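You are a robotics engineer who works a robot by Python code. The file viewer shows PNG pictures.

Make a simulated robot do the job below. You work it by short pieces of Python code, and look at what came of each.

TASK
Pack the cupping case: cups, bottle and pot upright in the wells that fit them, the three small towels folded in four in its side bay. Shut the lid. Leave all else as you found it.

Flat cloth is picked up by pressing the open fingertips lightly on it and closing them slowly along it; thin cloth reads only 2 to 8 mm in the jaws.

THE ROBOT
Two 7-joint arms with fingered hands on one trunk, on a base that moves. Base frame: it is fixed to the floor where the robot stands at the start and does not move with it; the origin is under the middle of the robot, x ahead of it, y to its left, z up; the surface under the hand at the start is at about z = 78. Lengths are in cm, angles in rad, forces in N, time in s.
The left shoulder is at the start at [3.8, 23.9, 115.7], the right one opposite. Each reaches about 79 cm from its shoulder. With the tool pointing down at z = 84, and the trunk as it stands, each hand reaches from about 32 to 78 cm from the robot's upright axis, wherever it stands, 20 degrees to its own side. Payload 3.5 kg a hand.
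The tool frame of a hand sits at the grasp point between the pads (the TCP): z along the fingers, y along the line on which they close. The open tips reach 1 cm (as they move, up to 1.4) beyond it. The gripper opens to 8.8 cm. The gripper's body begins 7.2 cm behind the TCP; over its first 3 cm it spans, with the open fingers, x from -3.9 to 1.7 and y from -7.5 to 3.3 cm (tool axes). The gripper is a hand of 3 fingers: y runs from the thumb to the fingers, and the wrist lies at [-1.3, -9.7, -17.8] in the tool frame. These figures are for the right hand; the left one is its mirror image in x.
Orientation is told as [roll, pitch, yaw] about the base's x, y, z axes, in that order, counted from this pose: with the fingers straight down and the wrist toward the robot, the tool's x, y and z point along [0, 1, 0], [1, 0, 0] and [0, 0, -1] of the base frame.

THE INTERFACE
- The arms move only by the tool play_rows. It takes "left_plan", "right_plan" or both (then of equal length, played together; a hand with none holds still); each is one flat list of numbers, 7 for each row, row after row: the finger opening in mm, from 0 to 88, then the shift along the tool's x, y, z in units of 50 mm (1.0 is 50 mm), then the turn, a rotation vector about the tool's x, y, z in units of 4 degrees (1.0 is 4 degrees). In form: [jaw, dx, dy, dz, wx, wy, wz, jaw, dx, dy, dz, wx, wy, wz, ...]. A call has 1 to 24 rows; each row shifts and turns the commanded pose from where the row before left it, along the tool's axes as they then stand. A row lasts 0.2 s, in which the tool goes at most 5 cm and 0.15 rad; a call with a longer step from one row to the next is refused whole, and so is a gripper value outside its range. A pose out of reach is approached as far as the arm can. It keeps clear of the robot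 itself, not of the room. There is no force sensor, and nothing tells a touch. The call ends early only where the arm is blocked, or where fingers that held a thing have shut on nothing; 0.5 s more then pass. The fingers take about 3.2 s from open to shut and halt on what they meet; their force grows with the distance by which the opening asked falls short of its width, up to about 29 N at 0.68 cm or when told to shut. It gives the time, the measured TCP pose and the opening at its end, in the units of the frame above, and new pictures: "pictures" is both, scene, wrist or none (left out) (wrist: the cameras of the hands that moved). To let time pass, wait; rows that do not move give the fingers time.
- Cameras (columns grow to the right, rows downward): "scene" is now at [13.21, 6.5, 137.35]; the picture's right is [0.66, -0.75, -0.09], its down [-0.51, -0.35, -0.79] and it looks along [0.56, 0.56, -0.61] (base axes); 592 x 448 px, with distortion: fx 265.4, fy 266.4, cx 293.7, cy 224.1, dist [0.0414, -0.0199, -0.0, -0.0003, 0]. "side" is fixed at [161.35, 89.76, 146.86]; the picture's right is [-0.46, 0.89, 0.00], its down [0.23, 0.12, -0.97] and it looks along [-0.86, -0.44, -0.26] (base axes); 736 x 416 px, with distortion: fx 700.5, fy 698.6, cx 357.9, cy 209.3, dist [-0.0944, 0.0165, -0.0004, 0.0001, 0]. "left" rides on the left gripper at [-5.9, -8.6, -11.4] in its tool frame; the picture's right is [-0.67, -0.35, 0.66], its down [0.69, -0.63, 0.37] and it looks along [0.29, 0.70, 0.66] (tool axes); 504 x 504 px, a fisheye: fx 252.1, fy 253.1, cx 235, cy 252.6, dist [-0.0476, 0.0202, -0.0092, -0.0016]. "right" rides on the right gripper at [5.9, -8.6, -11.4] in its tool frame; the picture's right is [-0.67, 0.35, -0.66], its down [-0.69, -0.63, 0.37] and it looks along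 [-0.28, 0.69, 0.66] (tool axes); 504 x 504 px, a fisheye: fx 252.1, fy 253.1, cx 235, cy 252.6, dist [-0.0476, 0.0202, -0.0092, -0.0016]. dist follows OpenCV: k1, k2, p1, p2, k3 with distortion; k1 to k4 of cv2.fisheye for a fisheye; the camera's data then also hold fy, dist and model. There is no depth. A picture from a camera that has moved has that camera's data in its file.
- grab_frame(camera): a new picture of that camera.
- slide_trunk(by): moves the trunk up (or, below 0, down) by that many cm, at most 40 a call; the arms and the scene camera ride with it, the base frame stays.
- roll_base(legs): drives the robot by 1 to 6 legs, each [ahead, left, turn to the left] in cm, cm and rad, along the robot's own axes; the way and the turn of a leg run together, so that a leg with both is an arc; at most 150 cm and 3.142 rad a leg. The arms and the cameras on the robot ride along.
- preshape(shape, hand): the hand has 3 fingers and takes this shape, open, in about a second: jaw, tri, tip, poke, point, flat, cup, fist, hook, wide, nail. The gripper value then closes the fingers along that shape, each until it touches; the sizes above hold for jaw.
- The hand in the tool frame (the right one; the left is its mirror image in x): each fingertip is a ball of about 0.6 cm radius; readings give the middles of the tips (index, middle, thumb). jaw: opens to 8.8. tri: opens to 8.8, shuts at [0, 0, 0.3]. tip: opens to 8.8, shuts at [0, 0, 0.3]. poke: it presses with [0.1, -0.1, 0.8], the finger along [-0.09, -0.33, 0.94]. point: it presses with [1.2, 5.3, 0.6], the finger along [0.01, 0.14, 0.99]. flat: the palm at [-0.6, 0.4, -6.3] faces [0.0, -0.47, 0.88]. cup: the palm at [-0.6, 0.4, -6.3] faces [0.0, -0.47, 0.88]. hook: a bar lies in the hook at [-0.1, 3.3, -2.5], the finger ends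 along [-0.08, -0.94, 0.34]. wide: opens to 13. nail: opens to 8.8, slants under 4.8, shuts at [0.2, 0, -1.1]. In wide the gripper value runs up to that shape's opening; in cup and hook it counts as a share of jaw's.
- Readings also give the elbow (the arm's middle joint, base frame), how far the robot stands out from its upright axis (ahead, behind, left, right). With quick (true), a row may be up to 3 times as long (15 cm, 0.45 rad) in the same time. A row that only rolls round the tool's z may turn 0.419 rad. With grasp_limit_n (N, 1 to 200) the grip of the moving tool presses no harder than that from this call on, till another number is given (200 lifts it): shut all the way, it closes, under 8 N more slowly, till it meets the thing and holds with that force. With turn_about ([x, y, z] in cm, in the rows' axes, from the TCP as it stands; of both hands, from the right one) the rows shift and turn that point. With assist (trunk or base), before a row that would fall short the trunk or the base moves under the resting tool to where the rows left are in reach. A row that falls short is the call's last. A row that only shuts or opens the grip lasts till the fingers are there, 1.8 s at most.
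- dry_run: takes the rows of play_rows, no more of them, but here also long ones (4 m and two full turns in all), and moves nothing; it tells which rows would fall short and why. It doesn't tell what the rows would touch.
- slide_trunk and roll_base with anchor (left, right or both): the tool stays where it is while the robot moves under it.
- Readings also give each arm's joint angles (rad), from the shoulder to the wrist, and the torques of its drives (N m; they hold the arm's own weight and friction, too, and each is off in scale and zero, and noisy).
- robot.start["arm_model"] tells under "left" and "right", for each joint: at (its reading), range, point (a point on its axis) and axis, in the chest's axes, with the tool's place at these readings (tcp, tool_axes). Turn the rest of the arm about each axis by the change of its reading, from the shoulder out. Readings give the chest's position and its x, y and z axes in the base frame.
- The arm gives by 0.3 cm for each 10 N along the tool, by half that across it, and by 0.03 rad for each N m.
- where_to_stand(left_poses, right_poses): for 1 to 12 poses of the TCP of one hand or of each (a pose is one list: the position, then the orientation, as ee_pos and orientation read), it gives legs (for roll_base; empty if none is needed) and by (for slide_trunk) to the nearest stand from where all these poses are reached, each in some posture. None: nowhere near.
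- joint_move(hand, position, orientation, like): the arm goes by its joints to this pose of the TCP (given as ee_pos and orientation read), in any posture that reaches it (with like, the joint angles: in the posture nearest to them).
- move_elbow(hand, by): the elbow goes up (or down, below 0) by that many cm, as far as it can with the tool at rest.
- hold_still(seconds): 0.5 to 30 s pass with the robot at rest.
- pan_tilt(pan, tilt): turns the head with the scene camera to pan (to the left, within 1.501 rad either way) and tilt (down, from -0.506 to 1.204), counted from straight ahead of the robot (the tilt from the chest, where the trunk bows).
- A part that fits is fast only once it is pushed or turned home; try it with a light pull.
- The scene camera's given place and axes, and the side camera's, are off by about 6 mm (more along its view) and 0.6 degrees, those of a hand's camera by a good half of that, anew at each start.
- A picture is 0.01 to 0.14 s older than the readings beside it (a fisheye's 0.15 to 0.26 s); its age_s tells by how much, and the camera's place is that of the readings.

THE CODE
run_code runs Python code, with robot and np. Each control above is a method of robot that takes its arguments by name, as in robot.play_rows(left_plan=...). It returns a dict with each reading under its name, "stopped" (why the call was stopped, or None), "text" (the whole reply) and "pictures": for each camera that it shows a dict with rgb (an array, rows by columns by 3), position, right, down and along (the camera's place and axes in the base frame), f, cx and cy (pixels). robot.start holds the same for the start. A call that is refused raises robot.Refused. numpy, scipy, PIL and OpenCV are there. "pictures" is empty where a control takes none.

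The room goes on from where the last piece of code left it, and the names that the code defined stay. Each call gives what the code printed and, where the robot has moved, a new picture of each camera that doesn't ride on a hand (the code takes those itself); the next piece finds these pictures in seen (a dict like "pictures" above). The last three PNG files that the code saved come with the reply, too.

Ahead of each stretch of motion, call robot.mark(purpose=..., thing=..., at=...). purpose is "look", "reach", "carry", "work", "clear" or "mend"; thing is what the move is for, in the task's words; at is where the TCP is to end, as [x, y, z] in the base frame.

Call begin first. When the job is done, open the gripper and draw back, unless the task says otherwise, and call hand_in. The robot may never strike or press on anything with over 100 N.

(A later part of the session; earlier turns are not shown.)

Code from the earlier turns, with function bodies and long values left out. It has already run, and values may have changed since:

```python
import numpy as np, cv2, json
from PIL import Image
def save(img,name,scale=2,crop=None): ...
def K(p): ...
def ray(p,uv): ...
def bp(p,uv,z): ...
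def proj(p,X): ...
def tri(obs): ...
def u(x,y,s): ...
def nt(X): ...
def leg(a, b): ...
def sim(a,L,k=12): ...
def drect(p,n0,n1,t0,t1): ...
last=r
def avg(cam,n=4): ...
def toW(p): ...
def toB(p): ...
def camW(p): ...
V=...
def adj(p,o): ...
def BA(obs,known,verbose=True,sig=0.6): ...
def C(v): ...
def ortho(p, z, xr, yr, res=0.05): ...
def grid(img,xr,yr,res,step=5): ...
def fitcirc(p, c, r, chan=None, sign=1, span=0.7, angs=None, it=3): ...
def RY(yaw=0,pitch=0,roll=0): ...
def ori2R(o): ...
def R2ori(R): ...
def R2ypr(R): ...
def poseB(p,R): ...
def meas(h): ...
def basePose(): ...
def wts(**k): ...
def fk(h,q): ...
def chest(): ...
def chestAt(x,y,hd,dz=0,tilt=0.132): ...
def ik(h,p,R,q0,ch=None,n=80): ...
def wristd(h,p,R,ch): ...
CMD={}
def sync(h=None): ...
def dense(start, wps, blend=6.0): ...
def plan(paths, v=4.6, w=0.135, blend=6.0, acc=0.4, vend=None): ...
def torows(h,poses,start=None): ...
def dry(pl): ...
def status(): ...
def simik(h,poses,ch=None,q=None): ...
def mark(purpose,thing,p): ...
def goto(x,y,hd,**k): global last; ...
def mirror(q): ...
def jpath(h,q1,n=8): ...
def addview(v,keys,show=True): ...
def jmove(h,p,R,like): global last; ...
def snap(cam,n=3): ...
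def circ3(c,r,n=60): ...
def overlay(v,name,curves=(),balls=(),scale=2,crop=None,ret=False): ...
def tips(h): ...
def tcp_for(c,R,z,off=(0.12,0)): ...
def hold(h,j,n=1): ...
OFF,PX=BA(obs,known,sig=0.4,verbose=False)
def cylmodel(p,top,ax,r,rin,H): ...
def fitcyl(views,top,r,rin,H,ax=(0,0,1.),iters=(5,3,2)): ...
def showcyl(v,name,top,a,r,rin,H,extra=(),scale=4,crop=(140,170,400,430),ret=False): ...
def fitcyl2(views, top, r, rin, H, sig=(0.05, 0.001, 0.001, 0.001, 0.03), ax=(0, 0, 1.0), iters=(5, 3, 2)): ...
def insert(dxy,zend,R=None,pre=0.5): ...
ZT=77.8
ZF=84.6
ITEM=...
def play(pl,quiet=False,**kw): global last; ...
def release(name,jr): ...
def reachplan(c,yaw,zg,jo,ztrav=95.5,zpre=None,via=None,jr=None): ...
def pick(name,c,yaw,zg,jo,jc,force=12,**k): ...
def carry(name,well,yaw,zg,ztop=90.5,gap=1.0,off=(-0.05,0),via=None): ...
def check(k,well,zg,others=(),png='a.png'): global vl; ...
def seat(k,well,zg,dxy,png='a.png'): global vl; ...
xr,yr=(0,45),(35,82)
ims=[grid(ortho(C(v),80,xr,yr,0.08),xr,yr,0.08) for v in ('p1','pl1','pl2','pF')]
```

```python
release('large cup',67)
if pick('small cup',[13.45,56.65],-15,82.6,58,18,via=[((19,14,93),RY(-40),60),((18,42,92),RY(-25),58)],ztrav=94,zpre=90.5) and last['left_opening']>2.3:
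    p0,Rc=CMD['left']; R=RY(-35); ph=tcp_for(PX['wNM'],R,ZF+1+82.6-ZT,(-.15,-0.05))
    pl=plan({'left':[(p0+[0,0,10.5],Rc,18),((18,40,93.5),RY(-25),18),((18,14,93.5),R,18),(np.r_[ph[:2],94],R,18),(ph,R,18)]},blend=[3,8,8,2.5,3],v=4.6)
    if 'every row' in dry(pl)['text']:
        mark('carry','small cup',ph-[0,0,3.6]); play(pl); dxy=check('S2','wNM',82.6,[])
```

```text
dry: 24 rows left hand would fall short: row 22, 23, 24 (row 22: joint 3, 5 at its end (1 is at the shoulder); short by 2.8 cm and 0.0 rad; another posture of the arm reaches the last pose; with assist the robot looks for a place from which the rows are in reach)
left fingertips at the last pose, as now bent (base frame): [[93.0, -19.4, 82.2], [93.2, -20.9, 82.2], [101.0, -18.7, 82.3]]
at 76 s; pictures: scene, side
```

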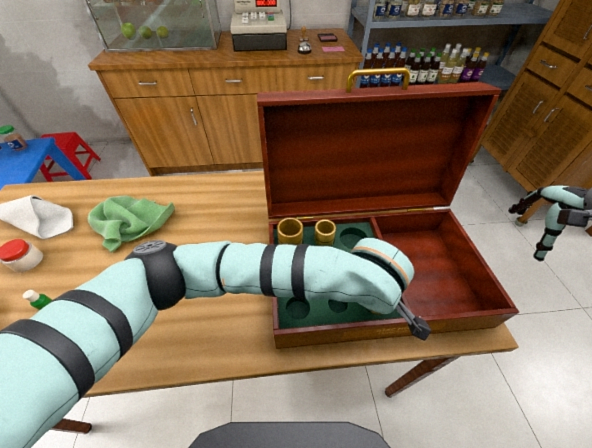

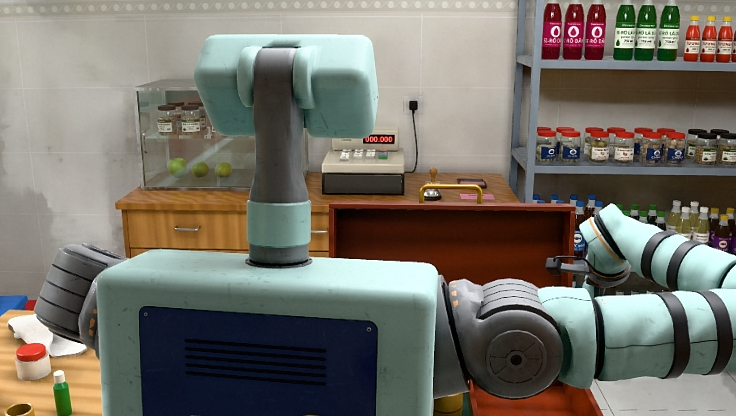

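```python
for yaw,y2 in ((20,0),(10,-5),(0,-15),(-40,-40)):
    pl,p,R=reachplan([13.45,56.65],yaw,82.6,58,via=[((19,14,93),RY(-35),60),((18,42,92),RY(y2),58)],ztrav=94,zpre=90.5); print(yaw); dry(pl); print(simik('left',pl['left']))
```

```text
20
dry: 24 rows every row is in reach
left fingertips at the last pose, as now bent (base frame): [[93.7, -21.6, 82.2], [94.7, -22.7, 82.2], [99.8, -16.5, 82.3]]
(array([-0.14,  1.86, -0.66,  1.59,  0.89, -0.1 ,  1.28]), np.float64(0.04821970639567071), array([1.  , 0.39, 1.38, 0.19, 1.5 , 0.99, 1.33]), array([-13.88,  47.85, 121.94]))
10
dry: 24 rows every row is in reach
left fingertips at the last pose, as now bent (base frame): [[93.4, -21.0, 82.2], [94.2, -22.3, 82.2], [100.3, -17.0, 82.3]]
(array([-0.31,  1.82, -0.47,  1.52,  2.75, -0.12, -0.75]), np.float64(0.058392313778512776), array([0.67, 0.43, 0.65, 0.19, 0.02, 0.99, 1.33]), array([-14.71,  48.16, 120.98]))
0
dry: 24 rows left hand would fall short: row 23, 24 (row 23: joint 3, 5 at its end (1 is at the shoulder); short by 3.0 cm and 0.0 rad; another posture of the arm reaches the last pose; with assist the robot looks for a place from which the rows are in reach)
left fingertips at the last pose, as now bent (base frame): [[93.1, -20.4, 82.2], [93.7, -21.8, 82.2], [100.6, -17.6, 82.3]]
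(array([-0.38,  1.74, -0.33,  1.43,  2.84, -0.31, -0.95]), np.float64(2.1071232244228573), array([0.78, 0.5 , 0.02, 0.19, 0.02, 0.99, 1.33]), array([-15.81,  48.57, 119.23]))
-40
dry: 24 rows left hand would fall short: row 20, 21, 22, 23, 24 (row 20: joint 3, 5 at its end (1 is at the shoulder); short by 3.3 cm and 0.0 rad; another posture of the arm reaches the last pose; with assist the robot looks for a place from which the rows are in reach)
left fingertips at the last pose, as now bent (base frame): [[93.3, -17.7, 82.2], [92.9, -19.2, 82.2], [100.8, -20.5, 82.3]]
(array([ 1.8 ,  1.93, -2.54,  1.51,  2.84, -0.57, -1.38]), np.float64(6.6434066558735845), array([0.91, 0.5 , 0.02, 0.19, 0.02, 0.99, 1.33]), array([-13.02,  47.1 , 124.19]))
at 76 s; pictures: scene, side
```

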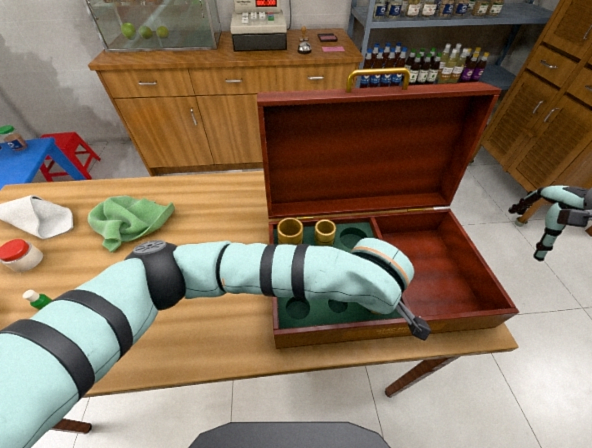

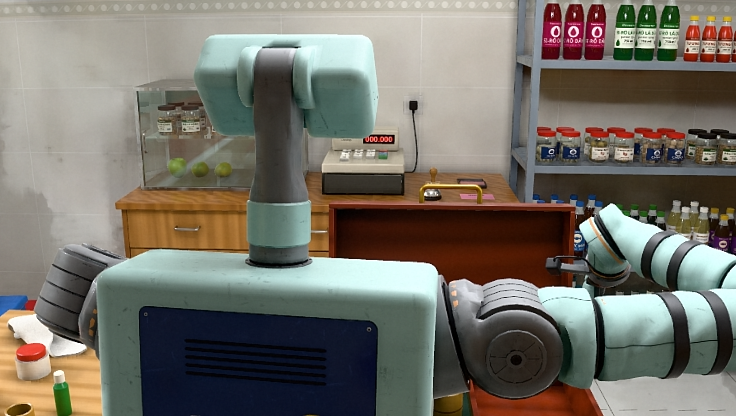

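```python
if pick('small cup',[13.45,56.65],25,82.9,55,18,via=[((19,14,93),RY(-32),60),((18,42,92),RY(5),55)],ztrav=94,zpre=90.5) and last['left_opening']>2.3:
    p0,Rc=CMD['left']; R=RY(-35); ph=tcp_for(PX['wNM'],R,ZF+1+82.9-ZT,(-.15,-0.05))
    pl=plan({'left':[(p0+[0,0,10.5],Rc,18),((18,40,93.5),RY(5),18),((19,14,93.5),RY(-25),18),(np.r_[ph[:2],94],R,18),(ph,R,18)]},blend=[3,8,8,2.5,3],v=4.7)
    if 'every row' in dry(pl)['text']:
        mark('carry','small cup',ph-[0,0,3.6]); play(pl); dxy=check('S2','wNM',82.9,[])
```

```text
dry: 24 rows every row is in reach
left fingertips at the last pose, as now bent (base frame): [[93.9, -21.9, 82.5], [95.0, -22.9, 82.5], [99.6, -16.2, 82.6]]
left [13.38 56.61 82.87] [24.98  0.29 -0.23] open 2.85 err [-0.09  0.01 -0.03] 0.37 q [ 0.26  1.92 -1.09  1.67  0.53 -0.17  1.77] t 83.5
dry: 21 rows every row is in reach
left fingertips at the last pose, as now bent (base frame): [[67.9, 50.1, 90.3], [67.8, 48.6, 90.4], [72.0, 48.8, 90.5]]
left [ 10.67 -16.96  90.74] [-35.08  -0.11   0.11] open 2.65 err [-0.03  0.06  0.04] 0.18 q [ 1.2   0.32 -1.16  2.03  1.19 -1.97  1.85] t 88.9
top [ 10.36 -16.89  92.47] tilt [-1.48 -0.65] bot [ 10.53 -16.81  85.7 ] dims [1.76 1.31 6.78] tool [ 0.03 -0.21  5.04]
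well near edge off -0.04898256729708894
well-bot [ 0.04 -0.3  -1.06]
at 89 s; pictures: scene, side, a.png
```

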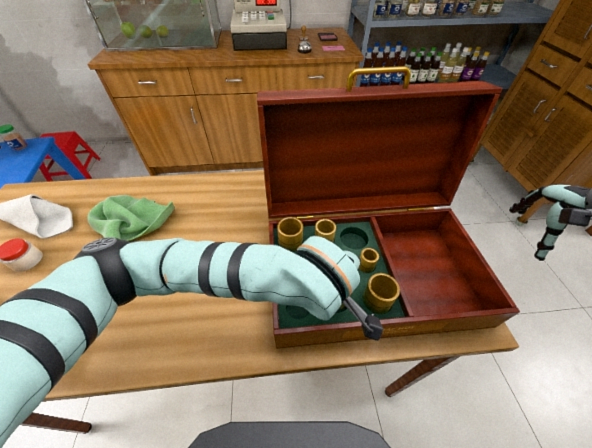

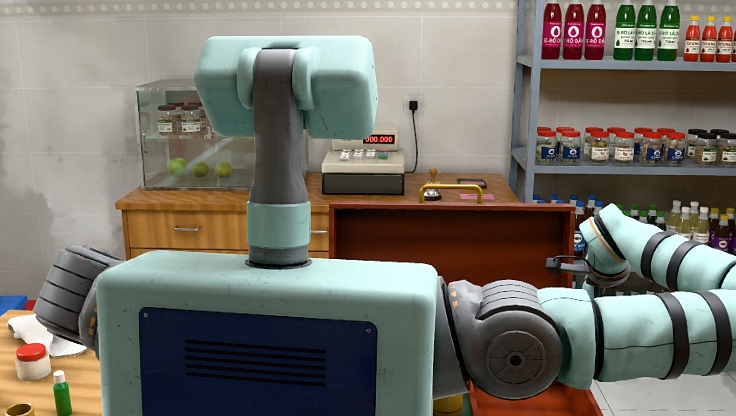

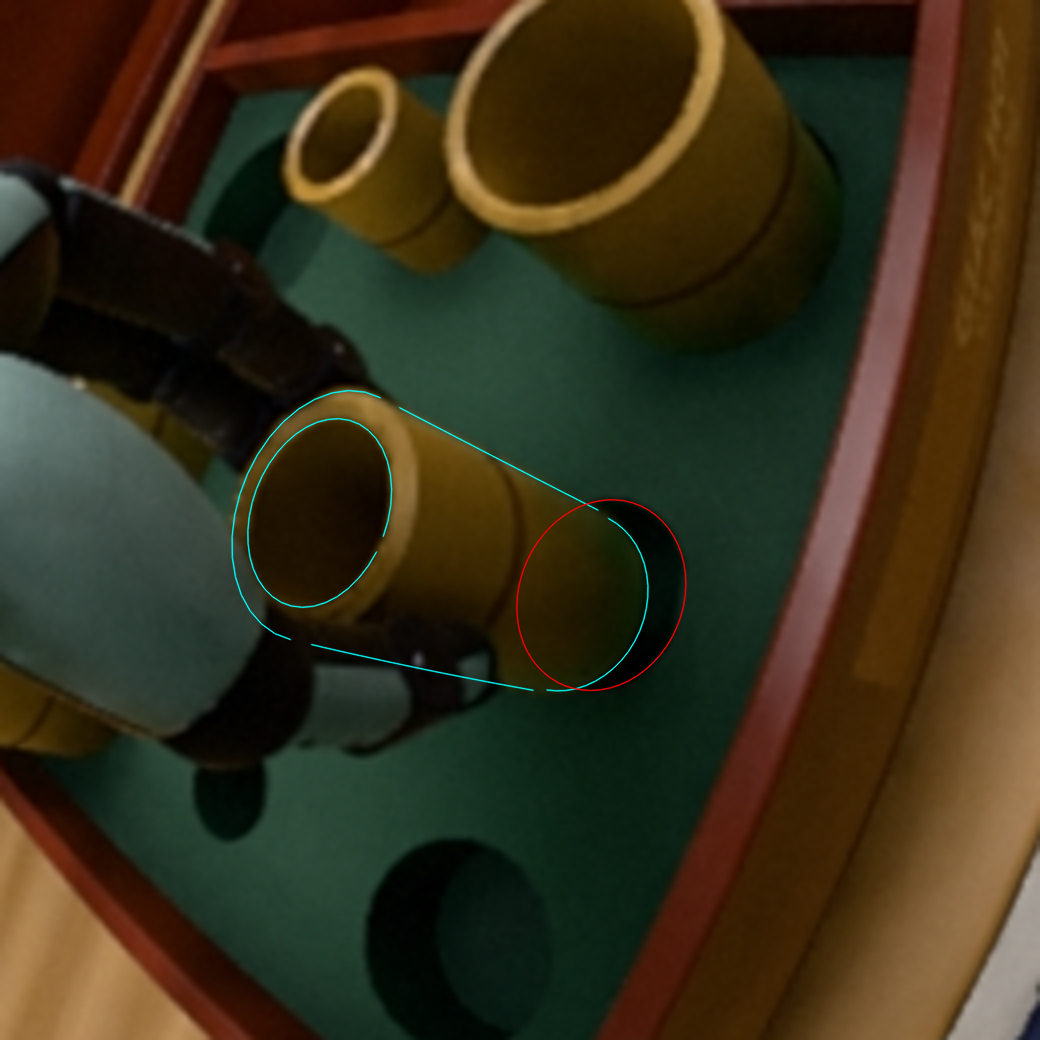

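```python
seat('S2','wNM',82.9,(0.0,-0.32))
```

```text
left [ 10.62 -17.3   87.07] [-35.08  -0.11   0.11] open 2.65 err [-0.08  0.04  0.02] 0.18 q [ 1.14  0.3  -1.23  1.98  1.05 -1.87  1.8 ] t 90.1
at 90 s; pictures: scene, side, a.png
```

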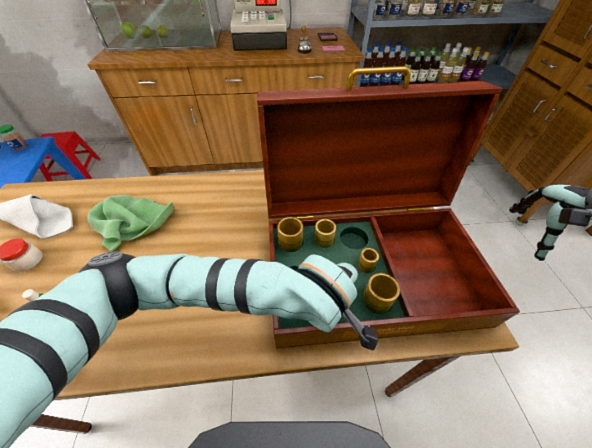

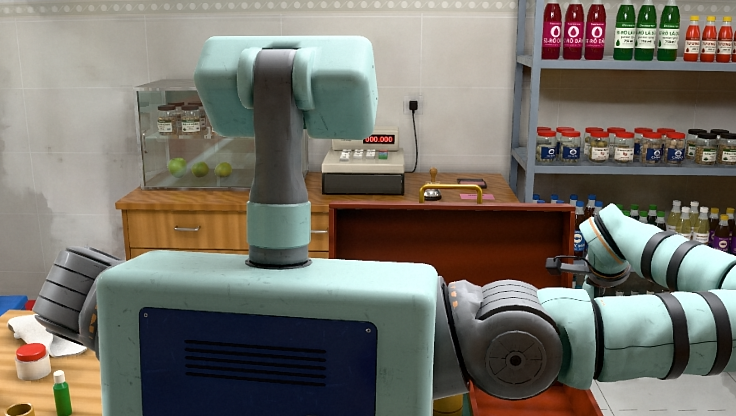

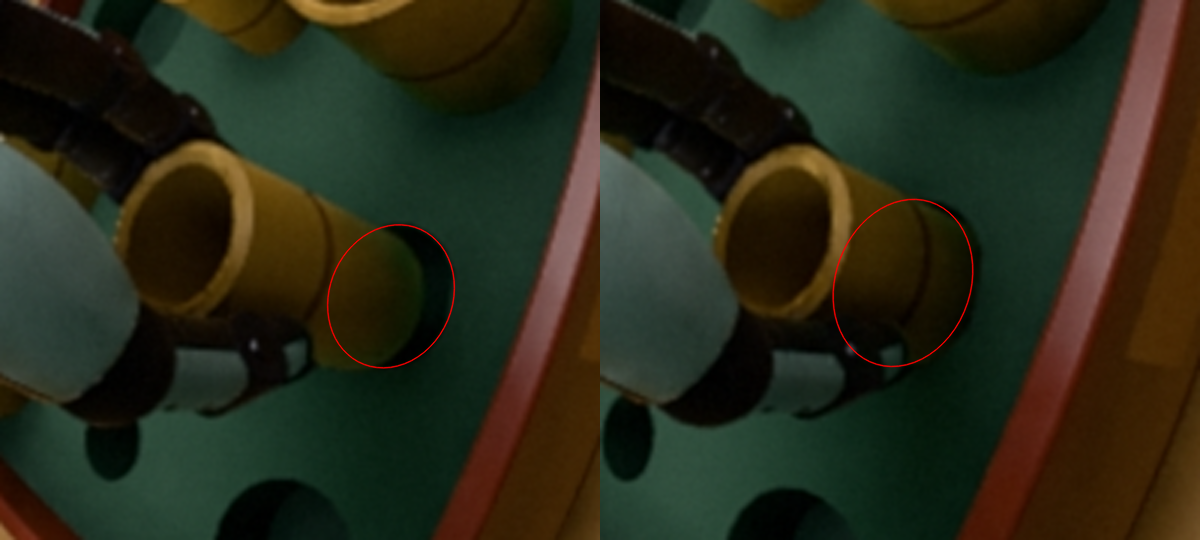

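```python
release('small cup',46)
ok=False
for yaw in (-5,10,-20,20):
    kw=dict(via=[((19,12,92),RY(-32),60),((17,32,91),RY((yaw-32)/2),68)],ztrav=93,zpre=90)
    pl,p,R=reachplan([6.48,44.78],yaw,83.3,68,**kw); q,e,mm,el=simik('left',pl['left']); print(yaw,q,e,mm)
    if 'every row' in dry(pl)['text']: ok=True; break
if ok and pick('medium cup',[6.48,44.78],yaw,83.3,68,30,**kw) and last['left_opening']>3.4:
    p0,Rc=CMD['left']; R=RY(-35); ph=tcp_for(PX['wNL'],R,ZF+1+83.3-ZT,(-.08,-0.08))
    pl=plan({'left':[(p0+[0,-1,6],Rc,30),((17,29,91.5),RY((yaw-35)/2),30),((19,12,94),R,30),(np.r_[ph[:2],94.5],R,30),(ph,R,30)]},blend=[3,8,8,2.5,3],v=4.6)
    if 'every row' in dry(pl)['text']:
        mark('carry','medium cup',ph-[0,0,3.6]); play(pl); dxy=check('M2','wNL',83.3,[])
```

```text
-5 [ 1.69  2.19 -2.52  2.03  0.39 -0.07  1.18] 0.04147391988050204 [1.25 0.33 0.04 0.18 1.57 0.87 1.16]
dry: 20 rows every row is in reach
left fingertips at the last pose, as now bent (base frame): [[95.6, -6.1, 82.9], [96.1, -7.5, 82.9], [101.3, -4.6, 83.0]]
dry: 20 rows every row is in reach
left fingertips at the last pose, as now bent (base frame): [[95.6, -6.1, 82.9], [96.1, -7.5, 82.9], [101.3, -4.6, 83.0]]
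left [ 6.4  44.73 83.36] [-5.1   0.11  0.11] open 3.63 err [-0.08  0.    0.06] 0.19 q [ 1.63  2.19 -2.46  2.06  0.26 -0.09  1.32] t 98.0
dry: 17 rows every row is in reach
left fingertips at the last pose, as now bent (base frame): [[70.7, 43.0, 90.7], [70.8, 41.6, 90.7], [75.8, 41.5, 90.8]]
left [10.59 -9.07 91.16] [-34.91   0.11  -0.23] open 3.63 err [-0.04  0.04  0.06] 0.27 q [ 1.25  0.62 -1.25  2.27  1.21 -1.83  1.9 ] t 102.6
top [10.35 -9.08 93.22] tilt [0.35 0.36] bot [10.3  -9.13 85.73] dims [2.3  1.84 7.49] tool [-0.19 -0.2   5.43]
well near edge off -0.04596949109219173
well-bot [ 0.22 -0.01 -1.17]
at 103 s; pictures: scene, side, a.png
```

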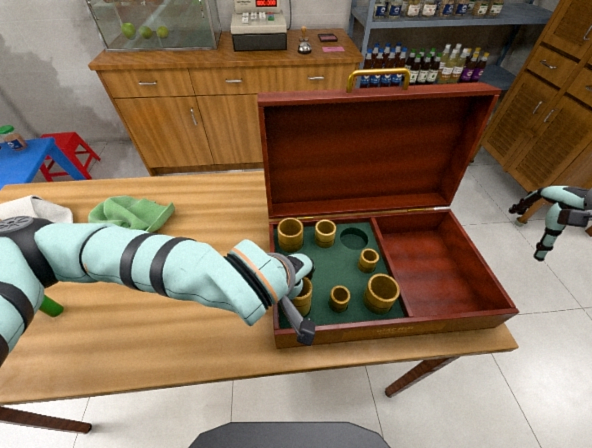

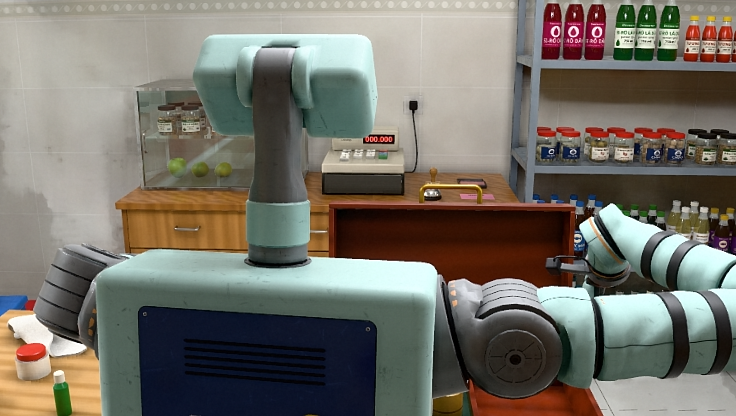

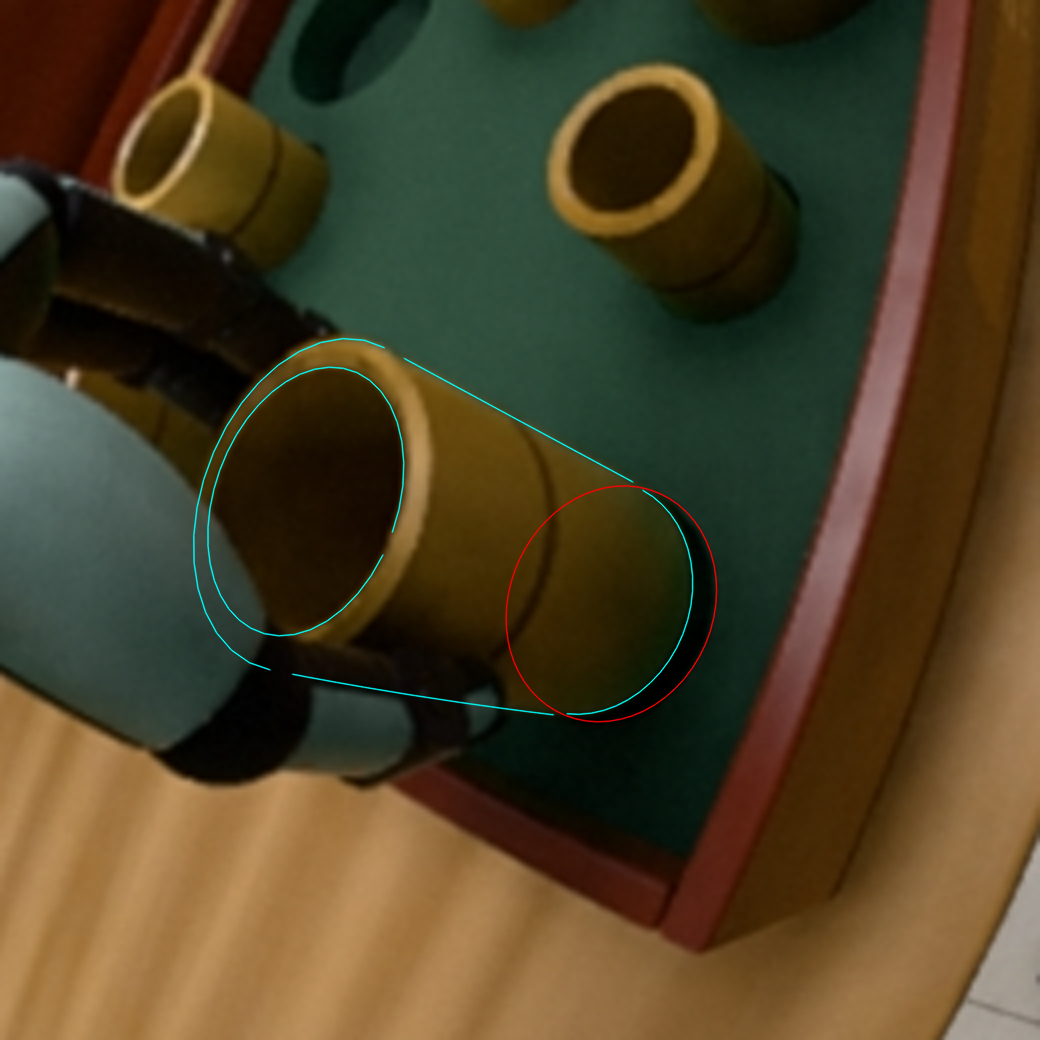

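```python
seat('M2','wNL',83.3,(0.17,-0.03))
b=PX['bot']; q=PX['pot']
def prof(c,pr): return [(circ3([c[0],c[1],z],r_),(255,0,255)) for z,r_ in pr]
ims=[]
for c,pr in ((b,[(86.18,.95),(84.5,.95),(83.7,1.25),(77.8,1.25)]),(q,[(83.1,2.9),(81.8,2.9),(81.2,3.15),(77.8,3.15)])):
    row=[]
    for v in ('v1','sd','p2','pF'):
        uv=proj(C(v),[c[0],c[1],81.5])[0].astype(int); x0=max(0,uv[0]-35); y0=min(uv[1]-35,V[v]['rgb'].shape[0]-70)
        row.append(overlay(v,None,prof(c,pr),[],5,(x0,y0,x0+70,y0+70),True))
    ims.append(np.hstack(row))
Image.fromarray(np.vstack(ims)).save('b.png')
```

```text
left [10.77 -9.12 87.47] [-34.91   0.11  -0.11] open 3.63 err [-0.03  0.02  0.02] 0.19 q [ 1.17  0.6  -1.3   2.22  1.06 -1.76  1.84] t 103.8
at 104 s; pictures: scene, side, a.png, b.png
```

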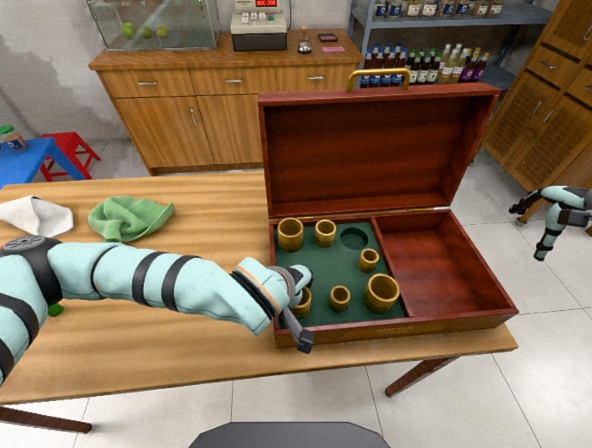

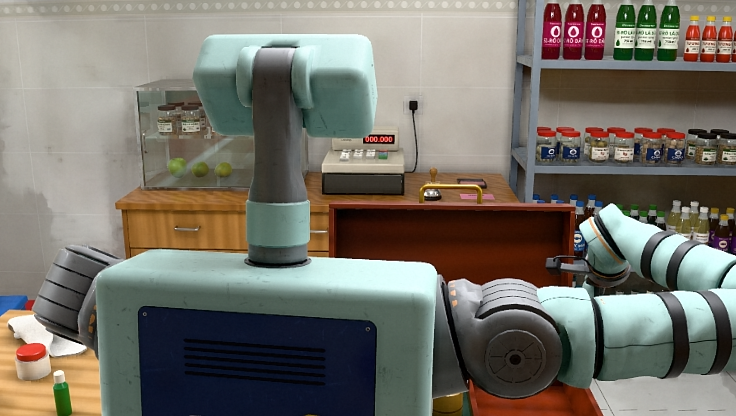

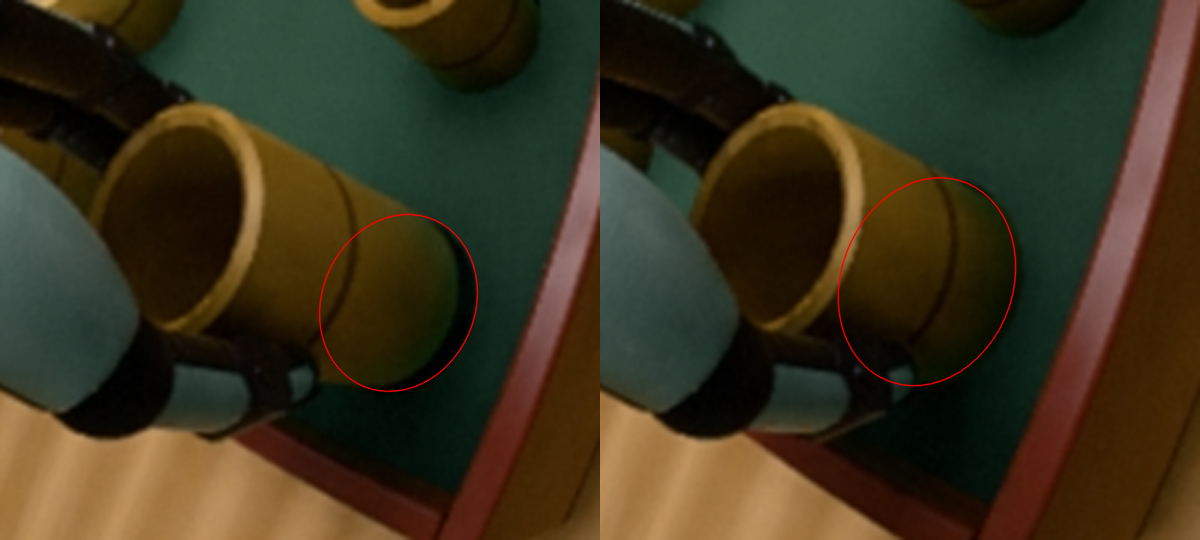

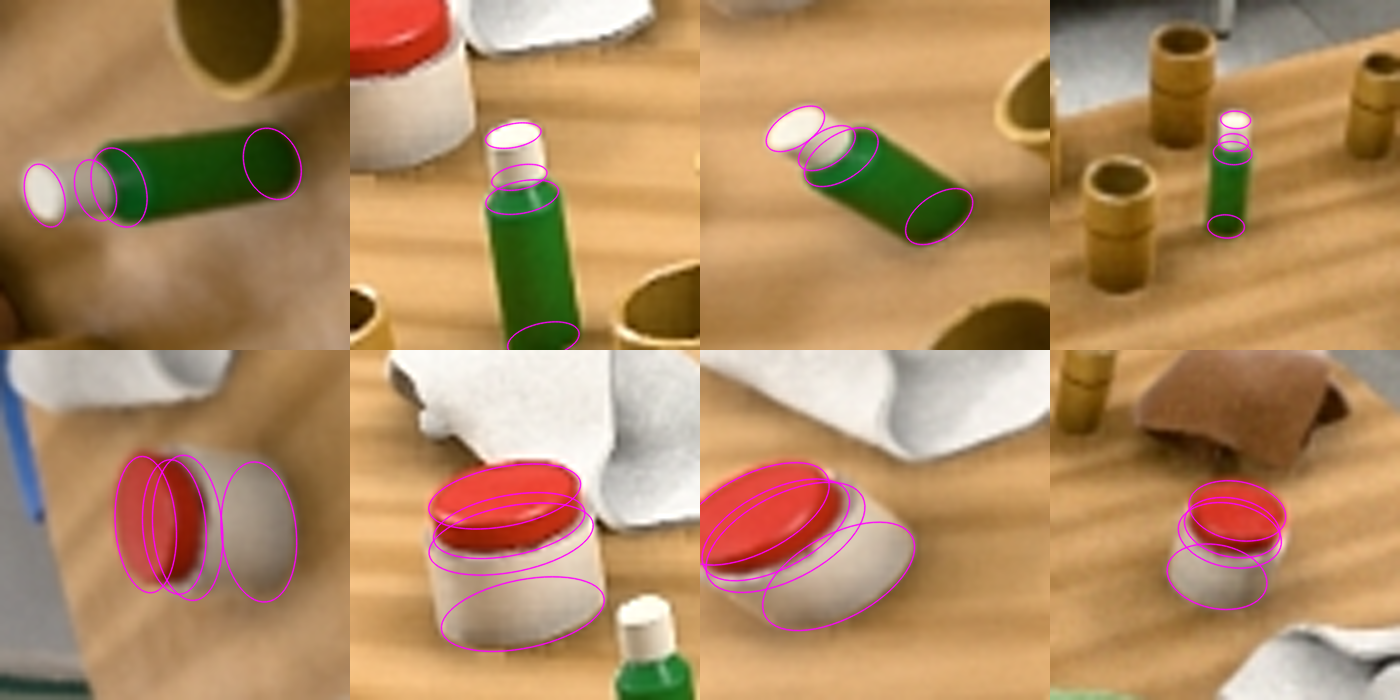

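```python
release('medium cup',56)
kw=dict(via=[((19,12,92.5),RY(-30),50)],ztrav=93.5,zpre=91)
ok=False
for yaw in (0,10,-10,20):
    pl,p,R=reachplan(PX['bot'],yaw,83.2,48,**kw); q,e,mm,el=simik('left',pl['left']); print(yaw,q,e,mm)
    if 'every row' in dry(pl)['text']: ok=True; break
if ok and pick('bottle',PX['bot'],yaw,83.2,48,8,force=8,**kw) and last['left_opening']>1.2:
    print(last['left_fingertips'])
    p0,Rc=CMD['left']; R=RY(-38); ph=tcp_for(PX['wML'],R,ZF+1+83.2-ZT,(-.05,-0.05))
    pl=plan({'left':[(p0+[0,0,7],Rc,8),((19,12,94),RY(-30),8),(np.r_[ph[:2],94.5],R,8),(ph,R,8)]},blend=[3,8,2.5,3],v=4.4)
    if 'every row' in dry(pl)['text']:
        mark('carry','bottle',ph-[0,0,3.6]); play(pl)
        robot.grab_frame(camera='left'); vl=snap('left'); p,R=meas('left')
        top,a,bot,d=fitcyl2([vl],p+R@[0,0,83.2-83.7],1.27,0,5.9,sig=(.05,.03,.03,.05,.05)); print(top,a*57.3,bot,d,PX['wML']-bot)
        showcyl(vl,'a.png',top,a,1.27,0,d[2],[(circ3(PX['wML'],1.45),(255,0,0))],6,(170,220,350,390))
```

```text
0 [ 0.45  1.84 -1.09  1.89  0.77 -0.27  1.24] 0.04954682341208448 [1.6  0.54 1.29 0.13 1.6  1.04 1.13]
dry: 17 rows every row is in reach
left fingertips at the last pose, as now bent (base frame): [[84.4, -9.3, 82.8], [85.0, -10.6, 82.8], [90.9, -7.0, 82.9]]
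dry: 17 rows every row is in reach
left fingertips at the last pose, as now bent (base frame): [[84.4, -9.3, 82.8], [85.0, -10.6, 82.8], [90.9, -7.0, 82.9]]
left [17.34 42.98 83.25] [-0.  0.  0.] open 1.91 err [-0.11 -0.01  0.05] 0.0 q [ 0.44  1.85 -1.08  1.91  0.73 -0.28  1.3 ] t 110.9
[[-0.55, 1.66, 0.41], [0.9, 1.13, 0.26], [-0.05, -1.84, 0.16]]
dry: 16 rows every row is in reach
left fingertips at the last pose, as now bent (base frame): [[64.3, 39.7, 90.6], [64.4, 38.2, 90.8], [67.5, 38.4, 90.8]]
left [18.56 -9.16 91.06] [-38.     0.    -0.29] open 1.79 err [-0.05 -0.06  0.06] 0.29 q [ 1.26  0.68 -1.17  2.04  1.19 -1.54  1.5 ] t 115.1
[18.4  -9.4  91.57] [ 1.69 -1.03 57.27] [18.23 -9.29 85.67] [1.29 0.   5.9 ] [ 0.31  0.18 -1.16]
at 115 s; pictures: scene, side, a.png
```

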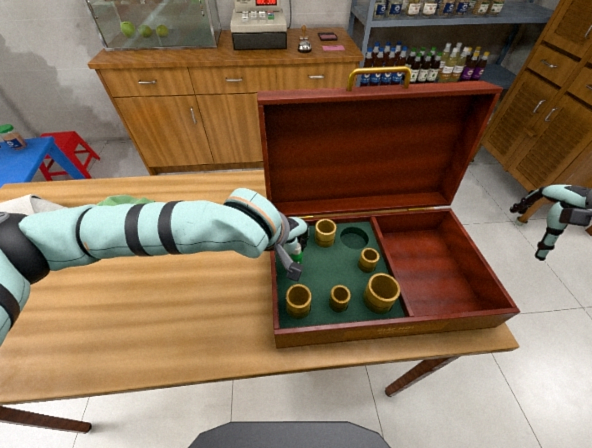

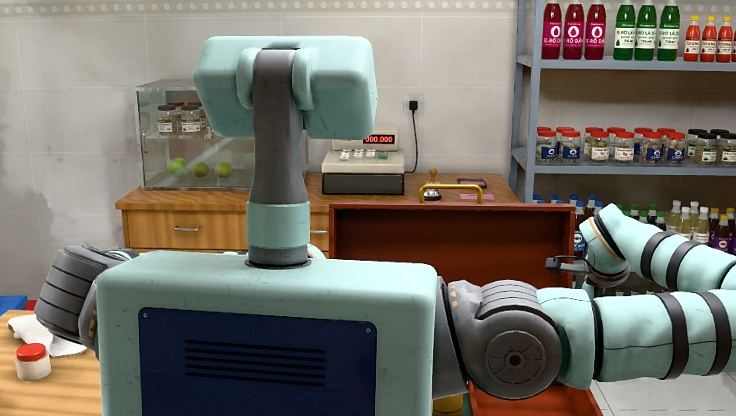

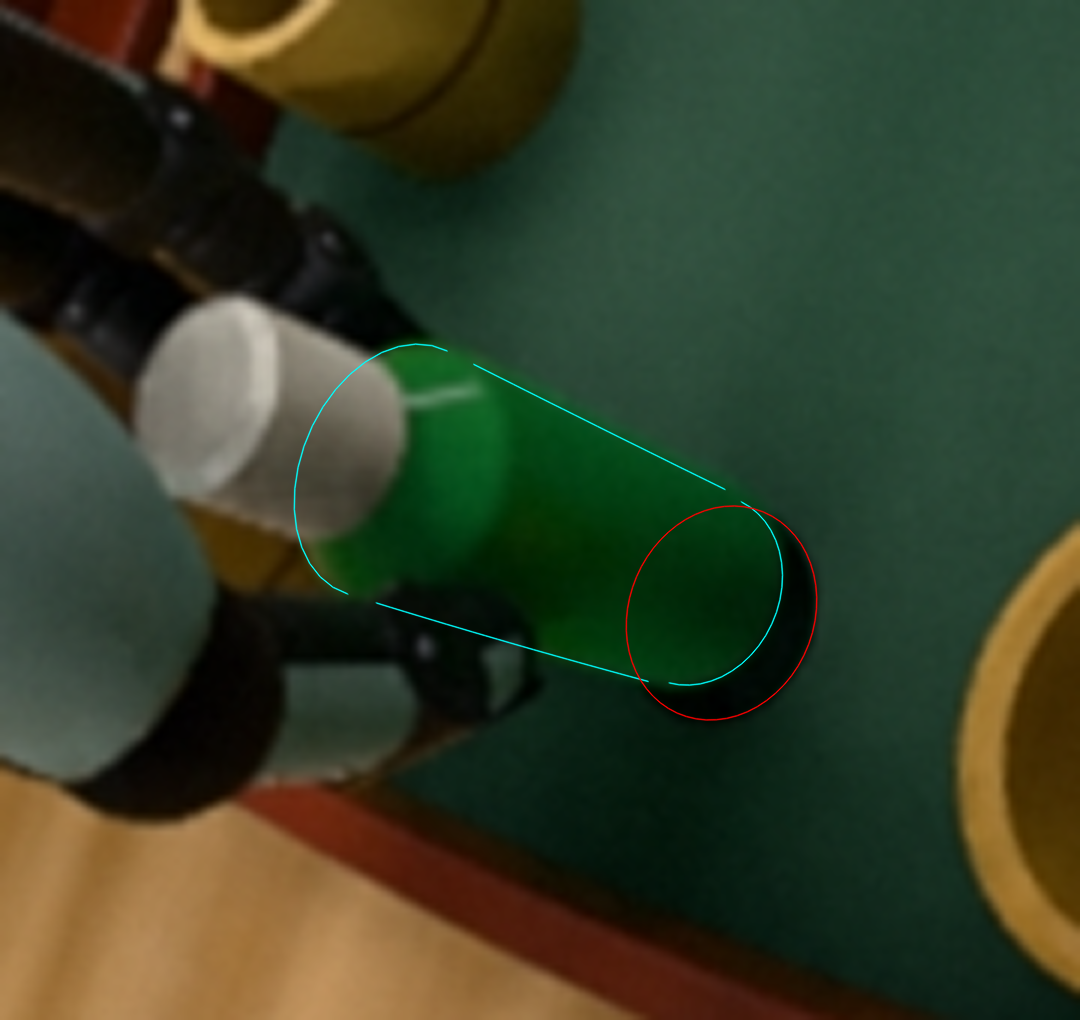

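```python
seat('bot','wML',83.2,(0.25,0.2))
```

```text
left [18.83 -8.87 87.33] [-37.89   0.    -0.29] open 1.99 err [-0.03  0.03 -0.02] 0.31 q [ 1.18  0.66 -1.2   1.99  1.08 -1.47  1.45] t 116.3
at 116 s; pictures: scene, side, a.png
```

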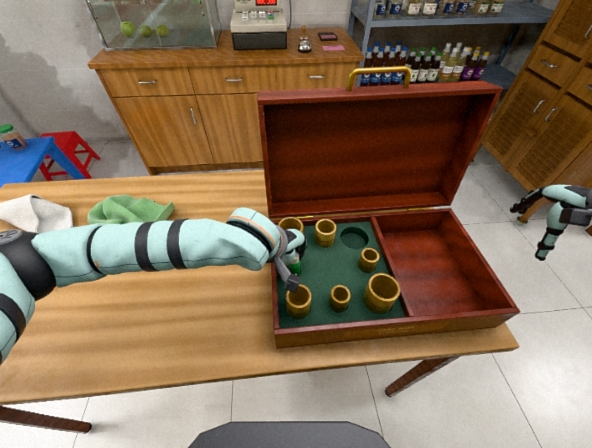

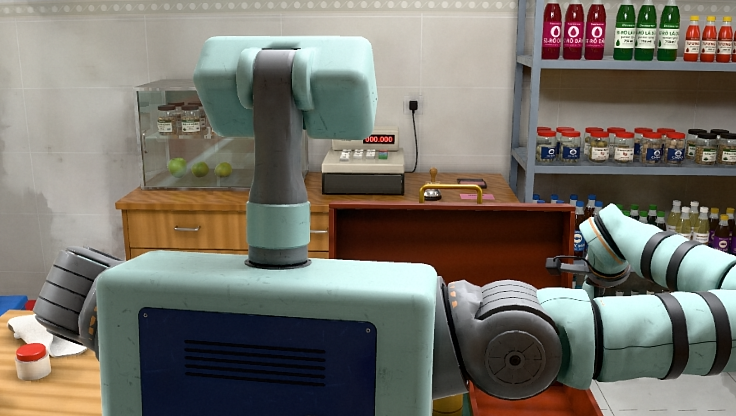

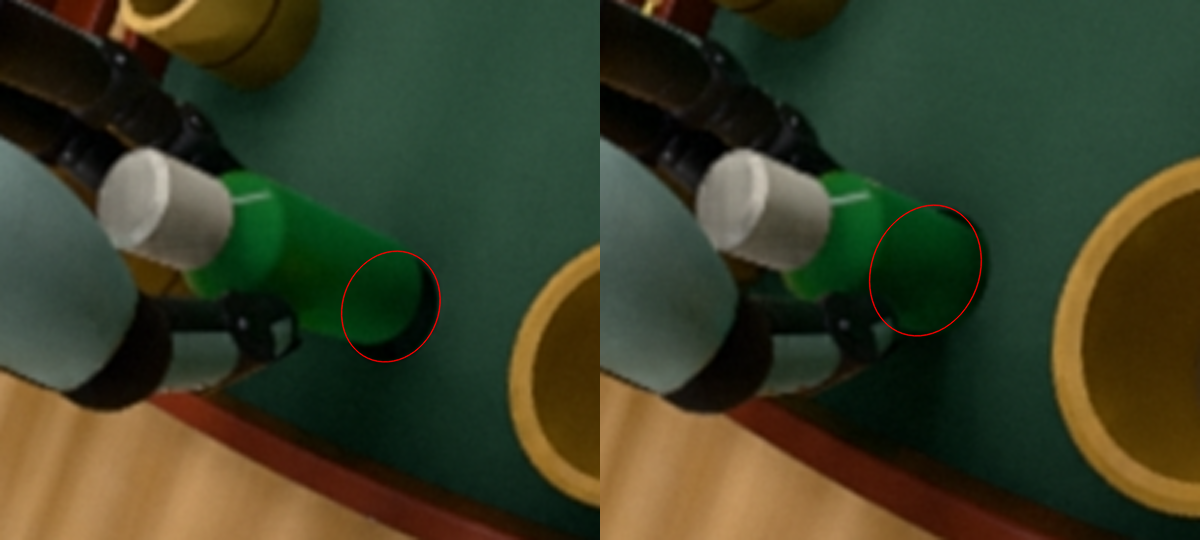

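```python
release('bottle',36)
kw=dict(via=[((21,14,93.5),RY(-20),60)],ztrav=94,zpre=90)
ok=False
for yaw in (30,40,20):
    pl,p,R=reachplan(PX['pot'],yaw,82.6,82,**kw); q,e,mm,el=simik('left',pl['left']); print(yaw,q,e,mm)
    if 'every row' in dry(pl)['text']: ok=True; break
if ok and pick('pot',PX['pot'],yaw,82.6,82,42,force=12,**kw) and last['left_opening']>4.5:
    print(last['left_fingertips'])
    robot.grab_frame(camera='left'); vl=snap('left'); save(V[vl]['rgb'],'b.png',2)
    p0,Rc=CMD['left']; R=RY(-45); ph=tcp_for(PX['wFR'],R,ZF+1+82.6-ZT,(-.05,-0.08))
    pl=plan({'left':[(p0+[-1,-1,8],Rc,42),((24,10,97.5),RY(-20),42),(np.r_[ph[:2],97.5],R,42),(ph,R,42)]},blend=[3,8,2.0,3],v=4.7)
    if 'every row' in dry(pl)['text']:
        mark('carry','pot',ph-[0,0,3.6]); play(pl)
        robot.grab_frame(camera='left'); vl=snap('left'); p,R=meas('left')
        top,a,bot,d=fitcyl2([vl],p+R@[0,0,82.6-81.2],3.15,0,3.4,sig=(.05,.05,.03,.05,.02)); print(top,a*57.3,bot,d,PX['wFR']-bot)
        showcyl(vl,'a.png',top,a,d[0],0,d[2],[(circ3(PX['wFR'],3.35),(255,0,0)),(circ3(top+a*1.9,2.8),(255,255,0))],5,(160,220,370,420))
```

```text
30 [ 0.76  1.37 -1.01  0.98  1.51 -0.68  0.77] 0.039869502695234156 [1.69 0.86 1.38 0.24 1.31 1.31 1.5 ]
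dry: 20 rows every row is in reach
left fingertips at the last pose, as now bent (base frame): [[78.4, -27.7, 82.2], [79.5, -28.6, 82.3], [81.6, -24.1, 82.4]]
dry: 20 rows every row is in reach
left fingertips at the last pose, as now bent (base frame): [[78.4, -27.7, 82.2], [79.5, -28.6, 82.3], [81.6, -24.1, 82.4]]
left [31.41 56.31 82.69] [29.91 -0.11 -0.11] open 4.95 err [-0.1   0.15  0.09] 0.19 q [ 0.75  1.39 -1.    1.01  1.5  -0.68  0.79] t 123.5
[[-0.52, 3.09, 0.28], [0.91, 2.98, 0.35], [-0.04, -3.23, 0.3]]
dry: 22 rows every row is in reach
left fingertips at the last pose, as now bent (base frame): [[49.6, 51.1, 90.1], [49.2, 49.7, 90.1], [55.3, 48.3, 90.1]]
left [ 26.5  -24.31  90.39] [-44.99   0.     0.17] open 4.91 err [-0.08 -0.06 -0.01] 0.17 q [ 1.45  0.19 -1.17  1.22  1.23 -1.24  1.02] t 128.4
[ 26.1  -24.43  89.  ] [ 0.18 -0.07 57.3 ] [ 26.09 -24.43  85.6 ] [3.18 0.   3.4 ] [ 0.41  0.21 -1.12]
at 128 s; pictures: scene, side, b.png, a.png
```

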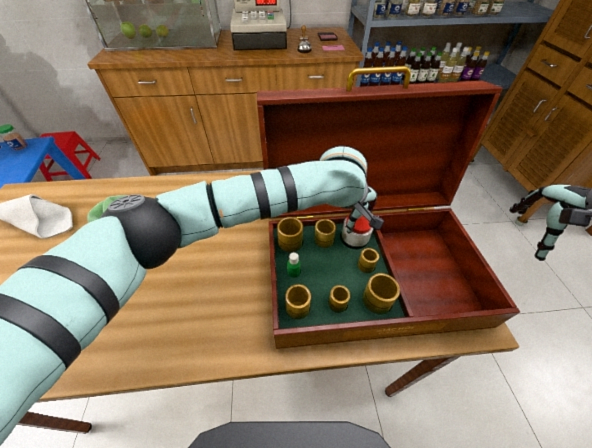

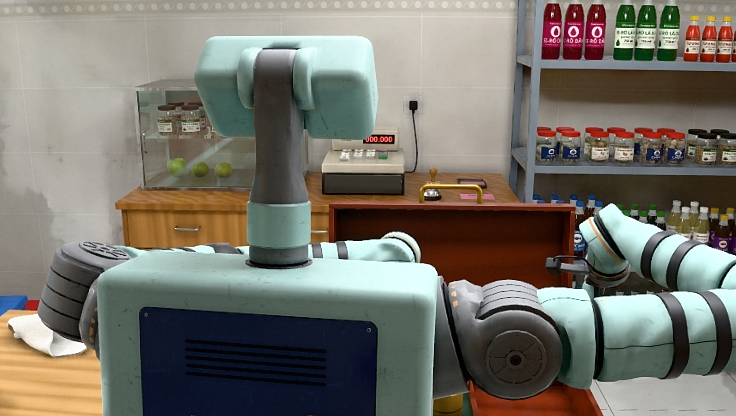

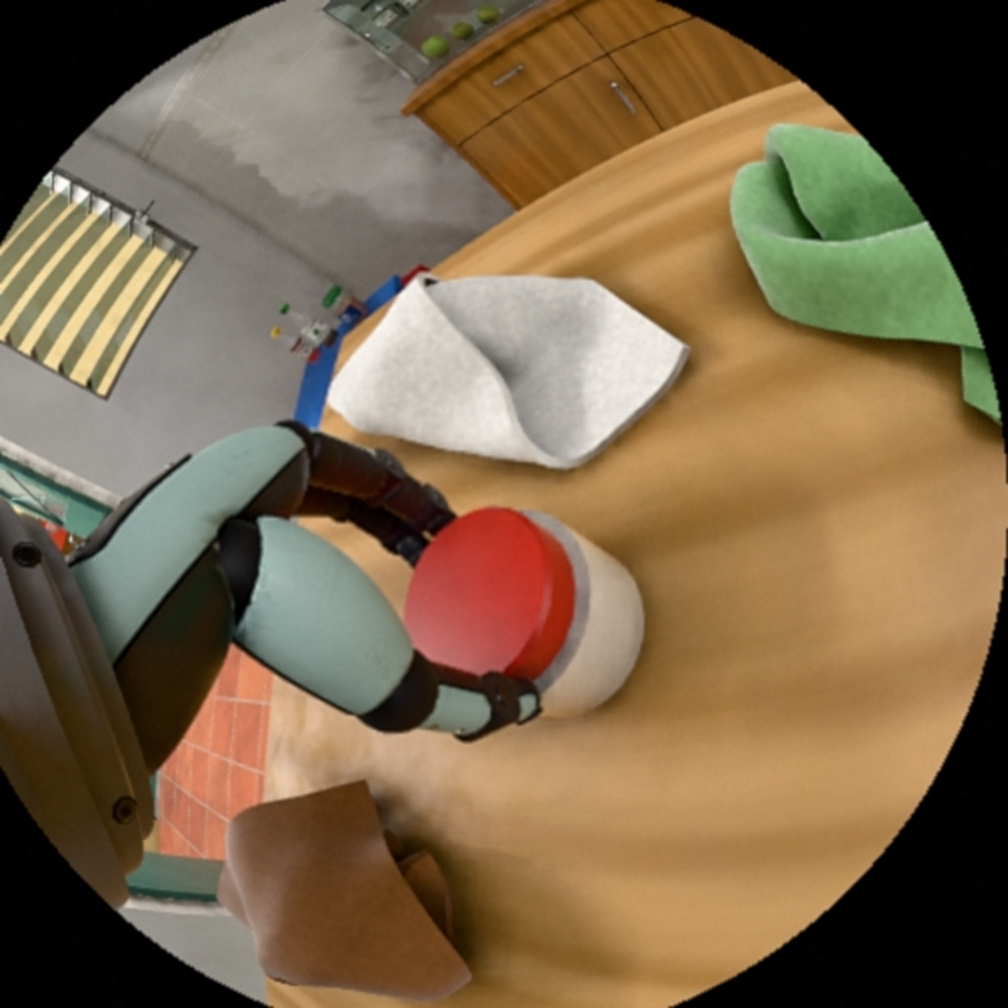

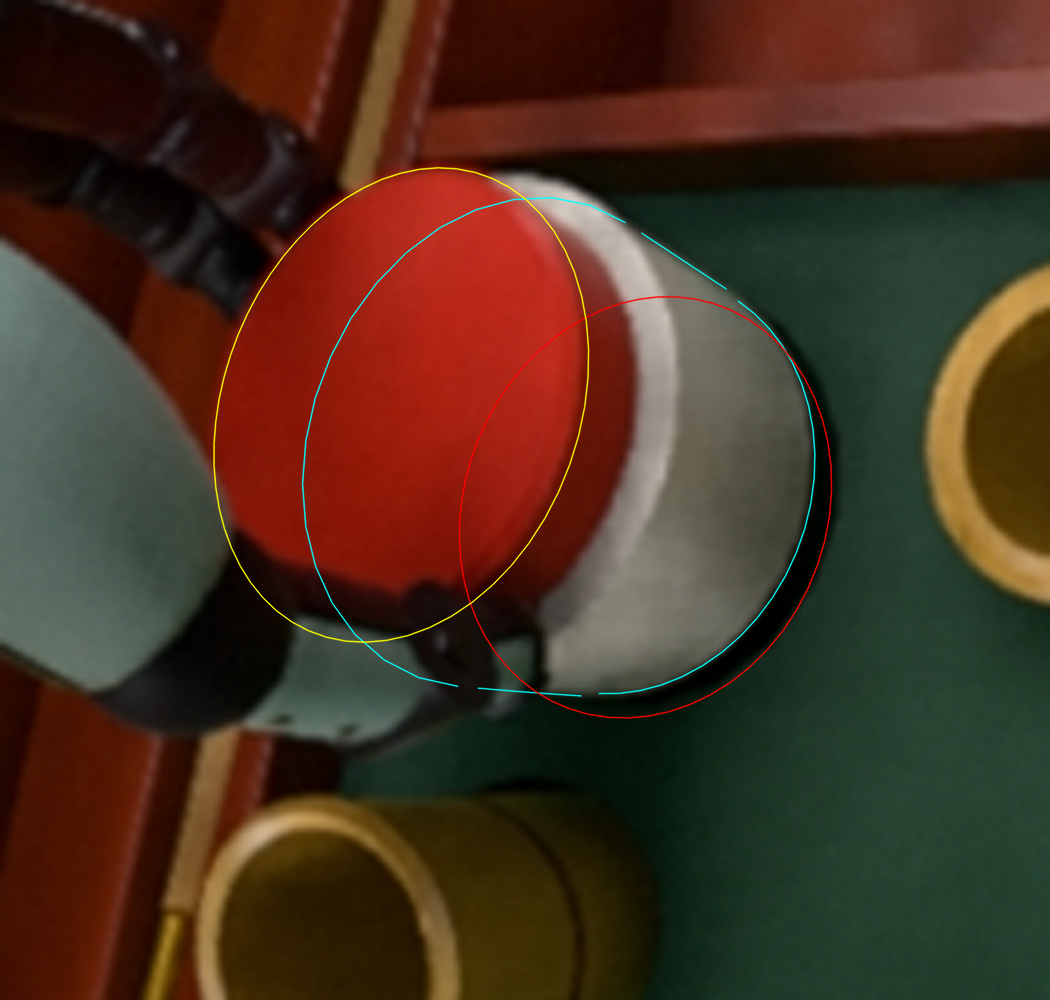

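```python
vpot='v%d'%(int(vl[1:])-1); vs=snap('scene')
cu=[(c,(0,255,255)) for c in cylmodel(C(vl),top,a,d[0],0,d[2])]
A=overlay(vl,None,[],[],4,(180,230,340,380),True); B=overlay(vpot,None,[],[],4,(180,230,340,380),True)
Cc=overlay(vs,None,[(circ3(bot,3.18),(0,255,255)),(circ3(PX['wFR'],3.35),(255,0,0))],[],12,(330,205,383,255),True)
M_=((A.astype(int)+B)//2).astype(np.uint8)
Image.fromarray(np.vstack([np.hstack([A,B]),np.hstack([M_,np.pad(Cc,((0,0),(0,4),(0,0)))])])).save('a.png')
```

```text
at 128 s; pictures: a.png
```

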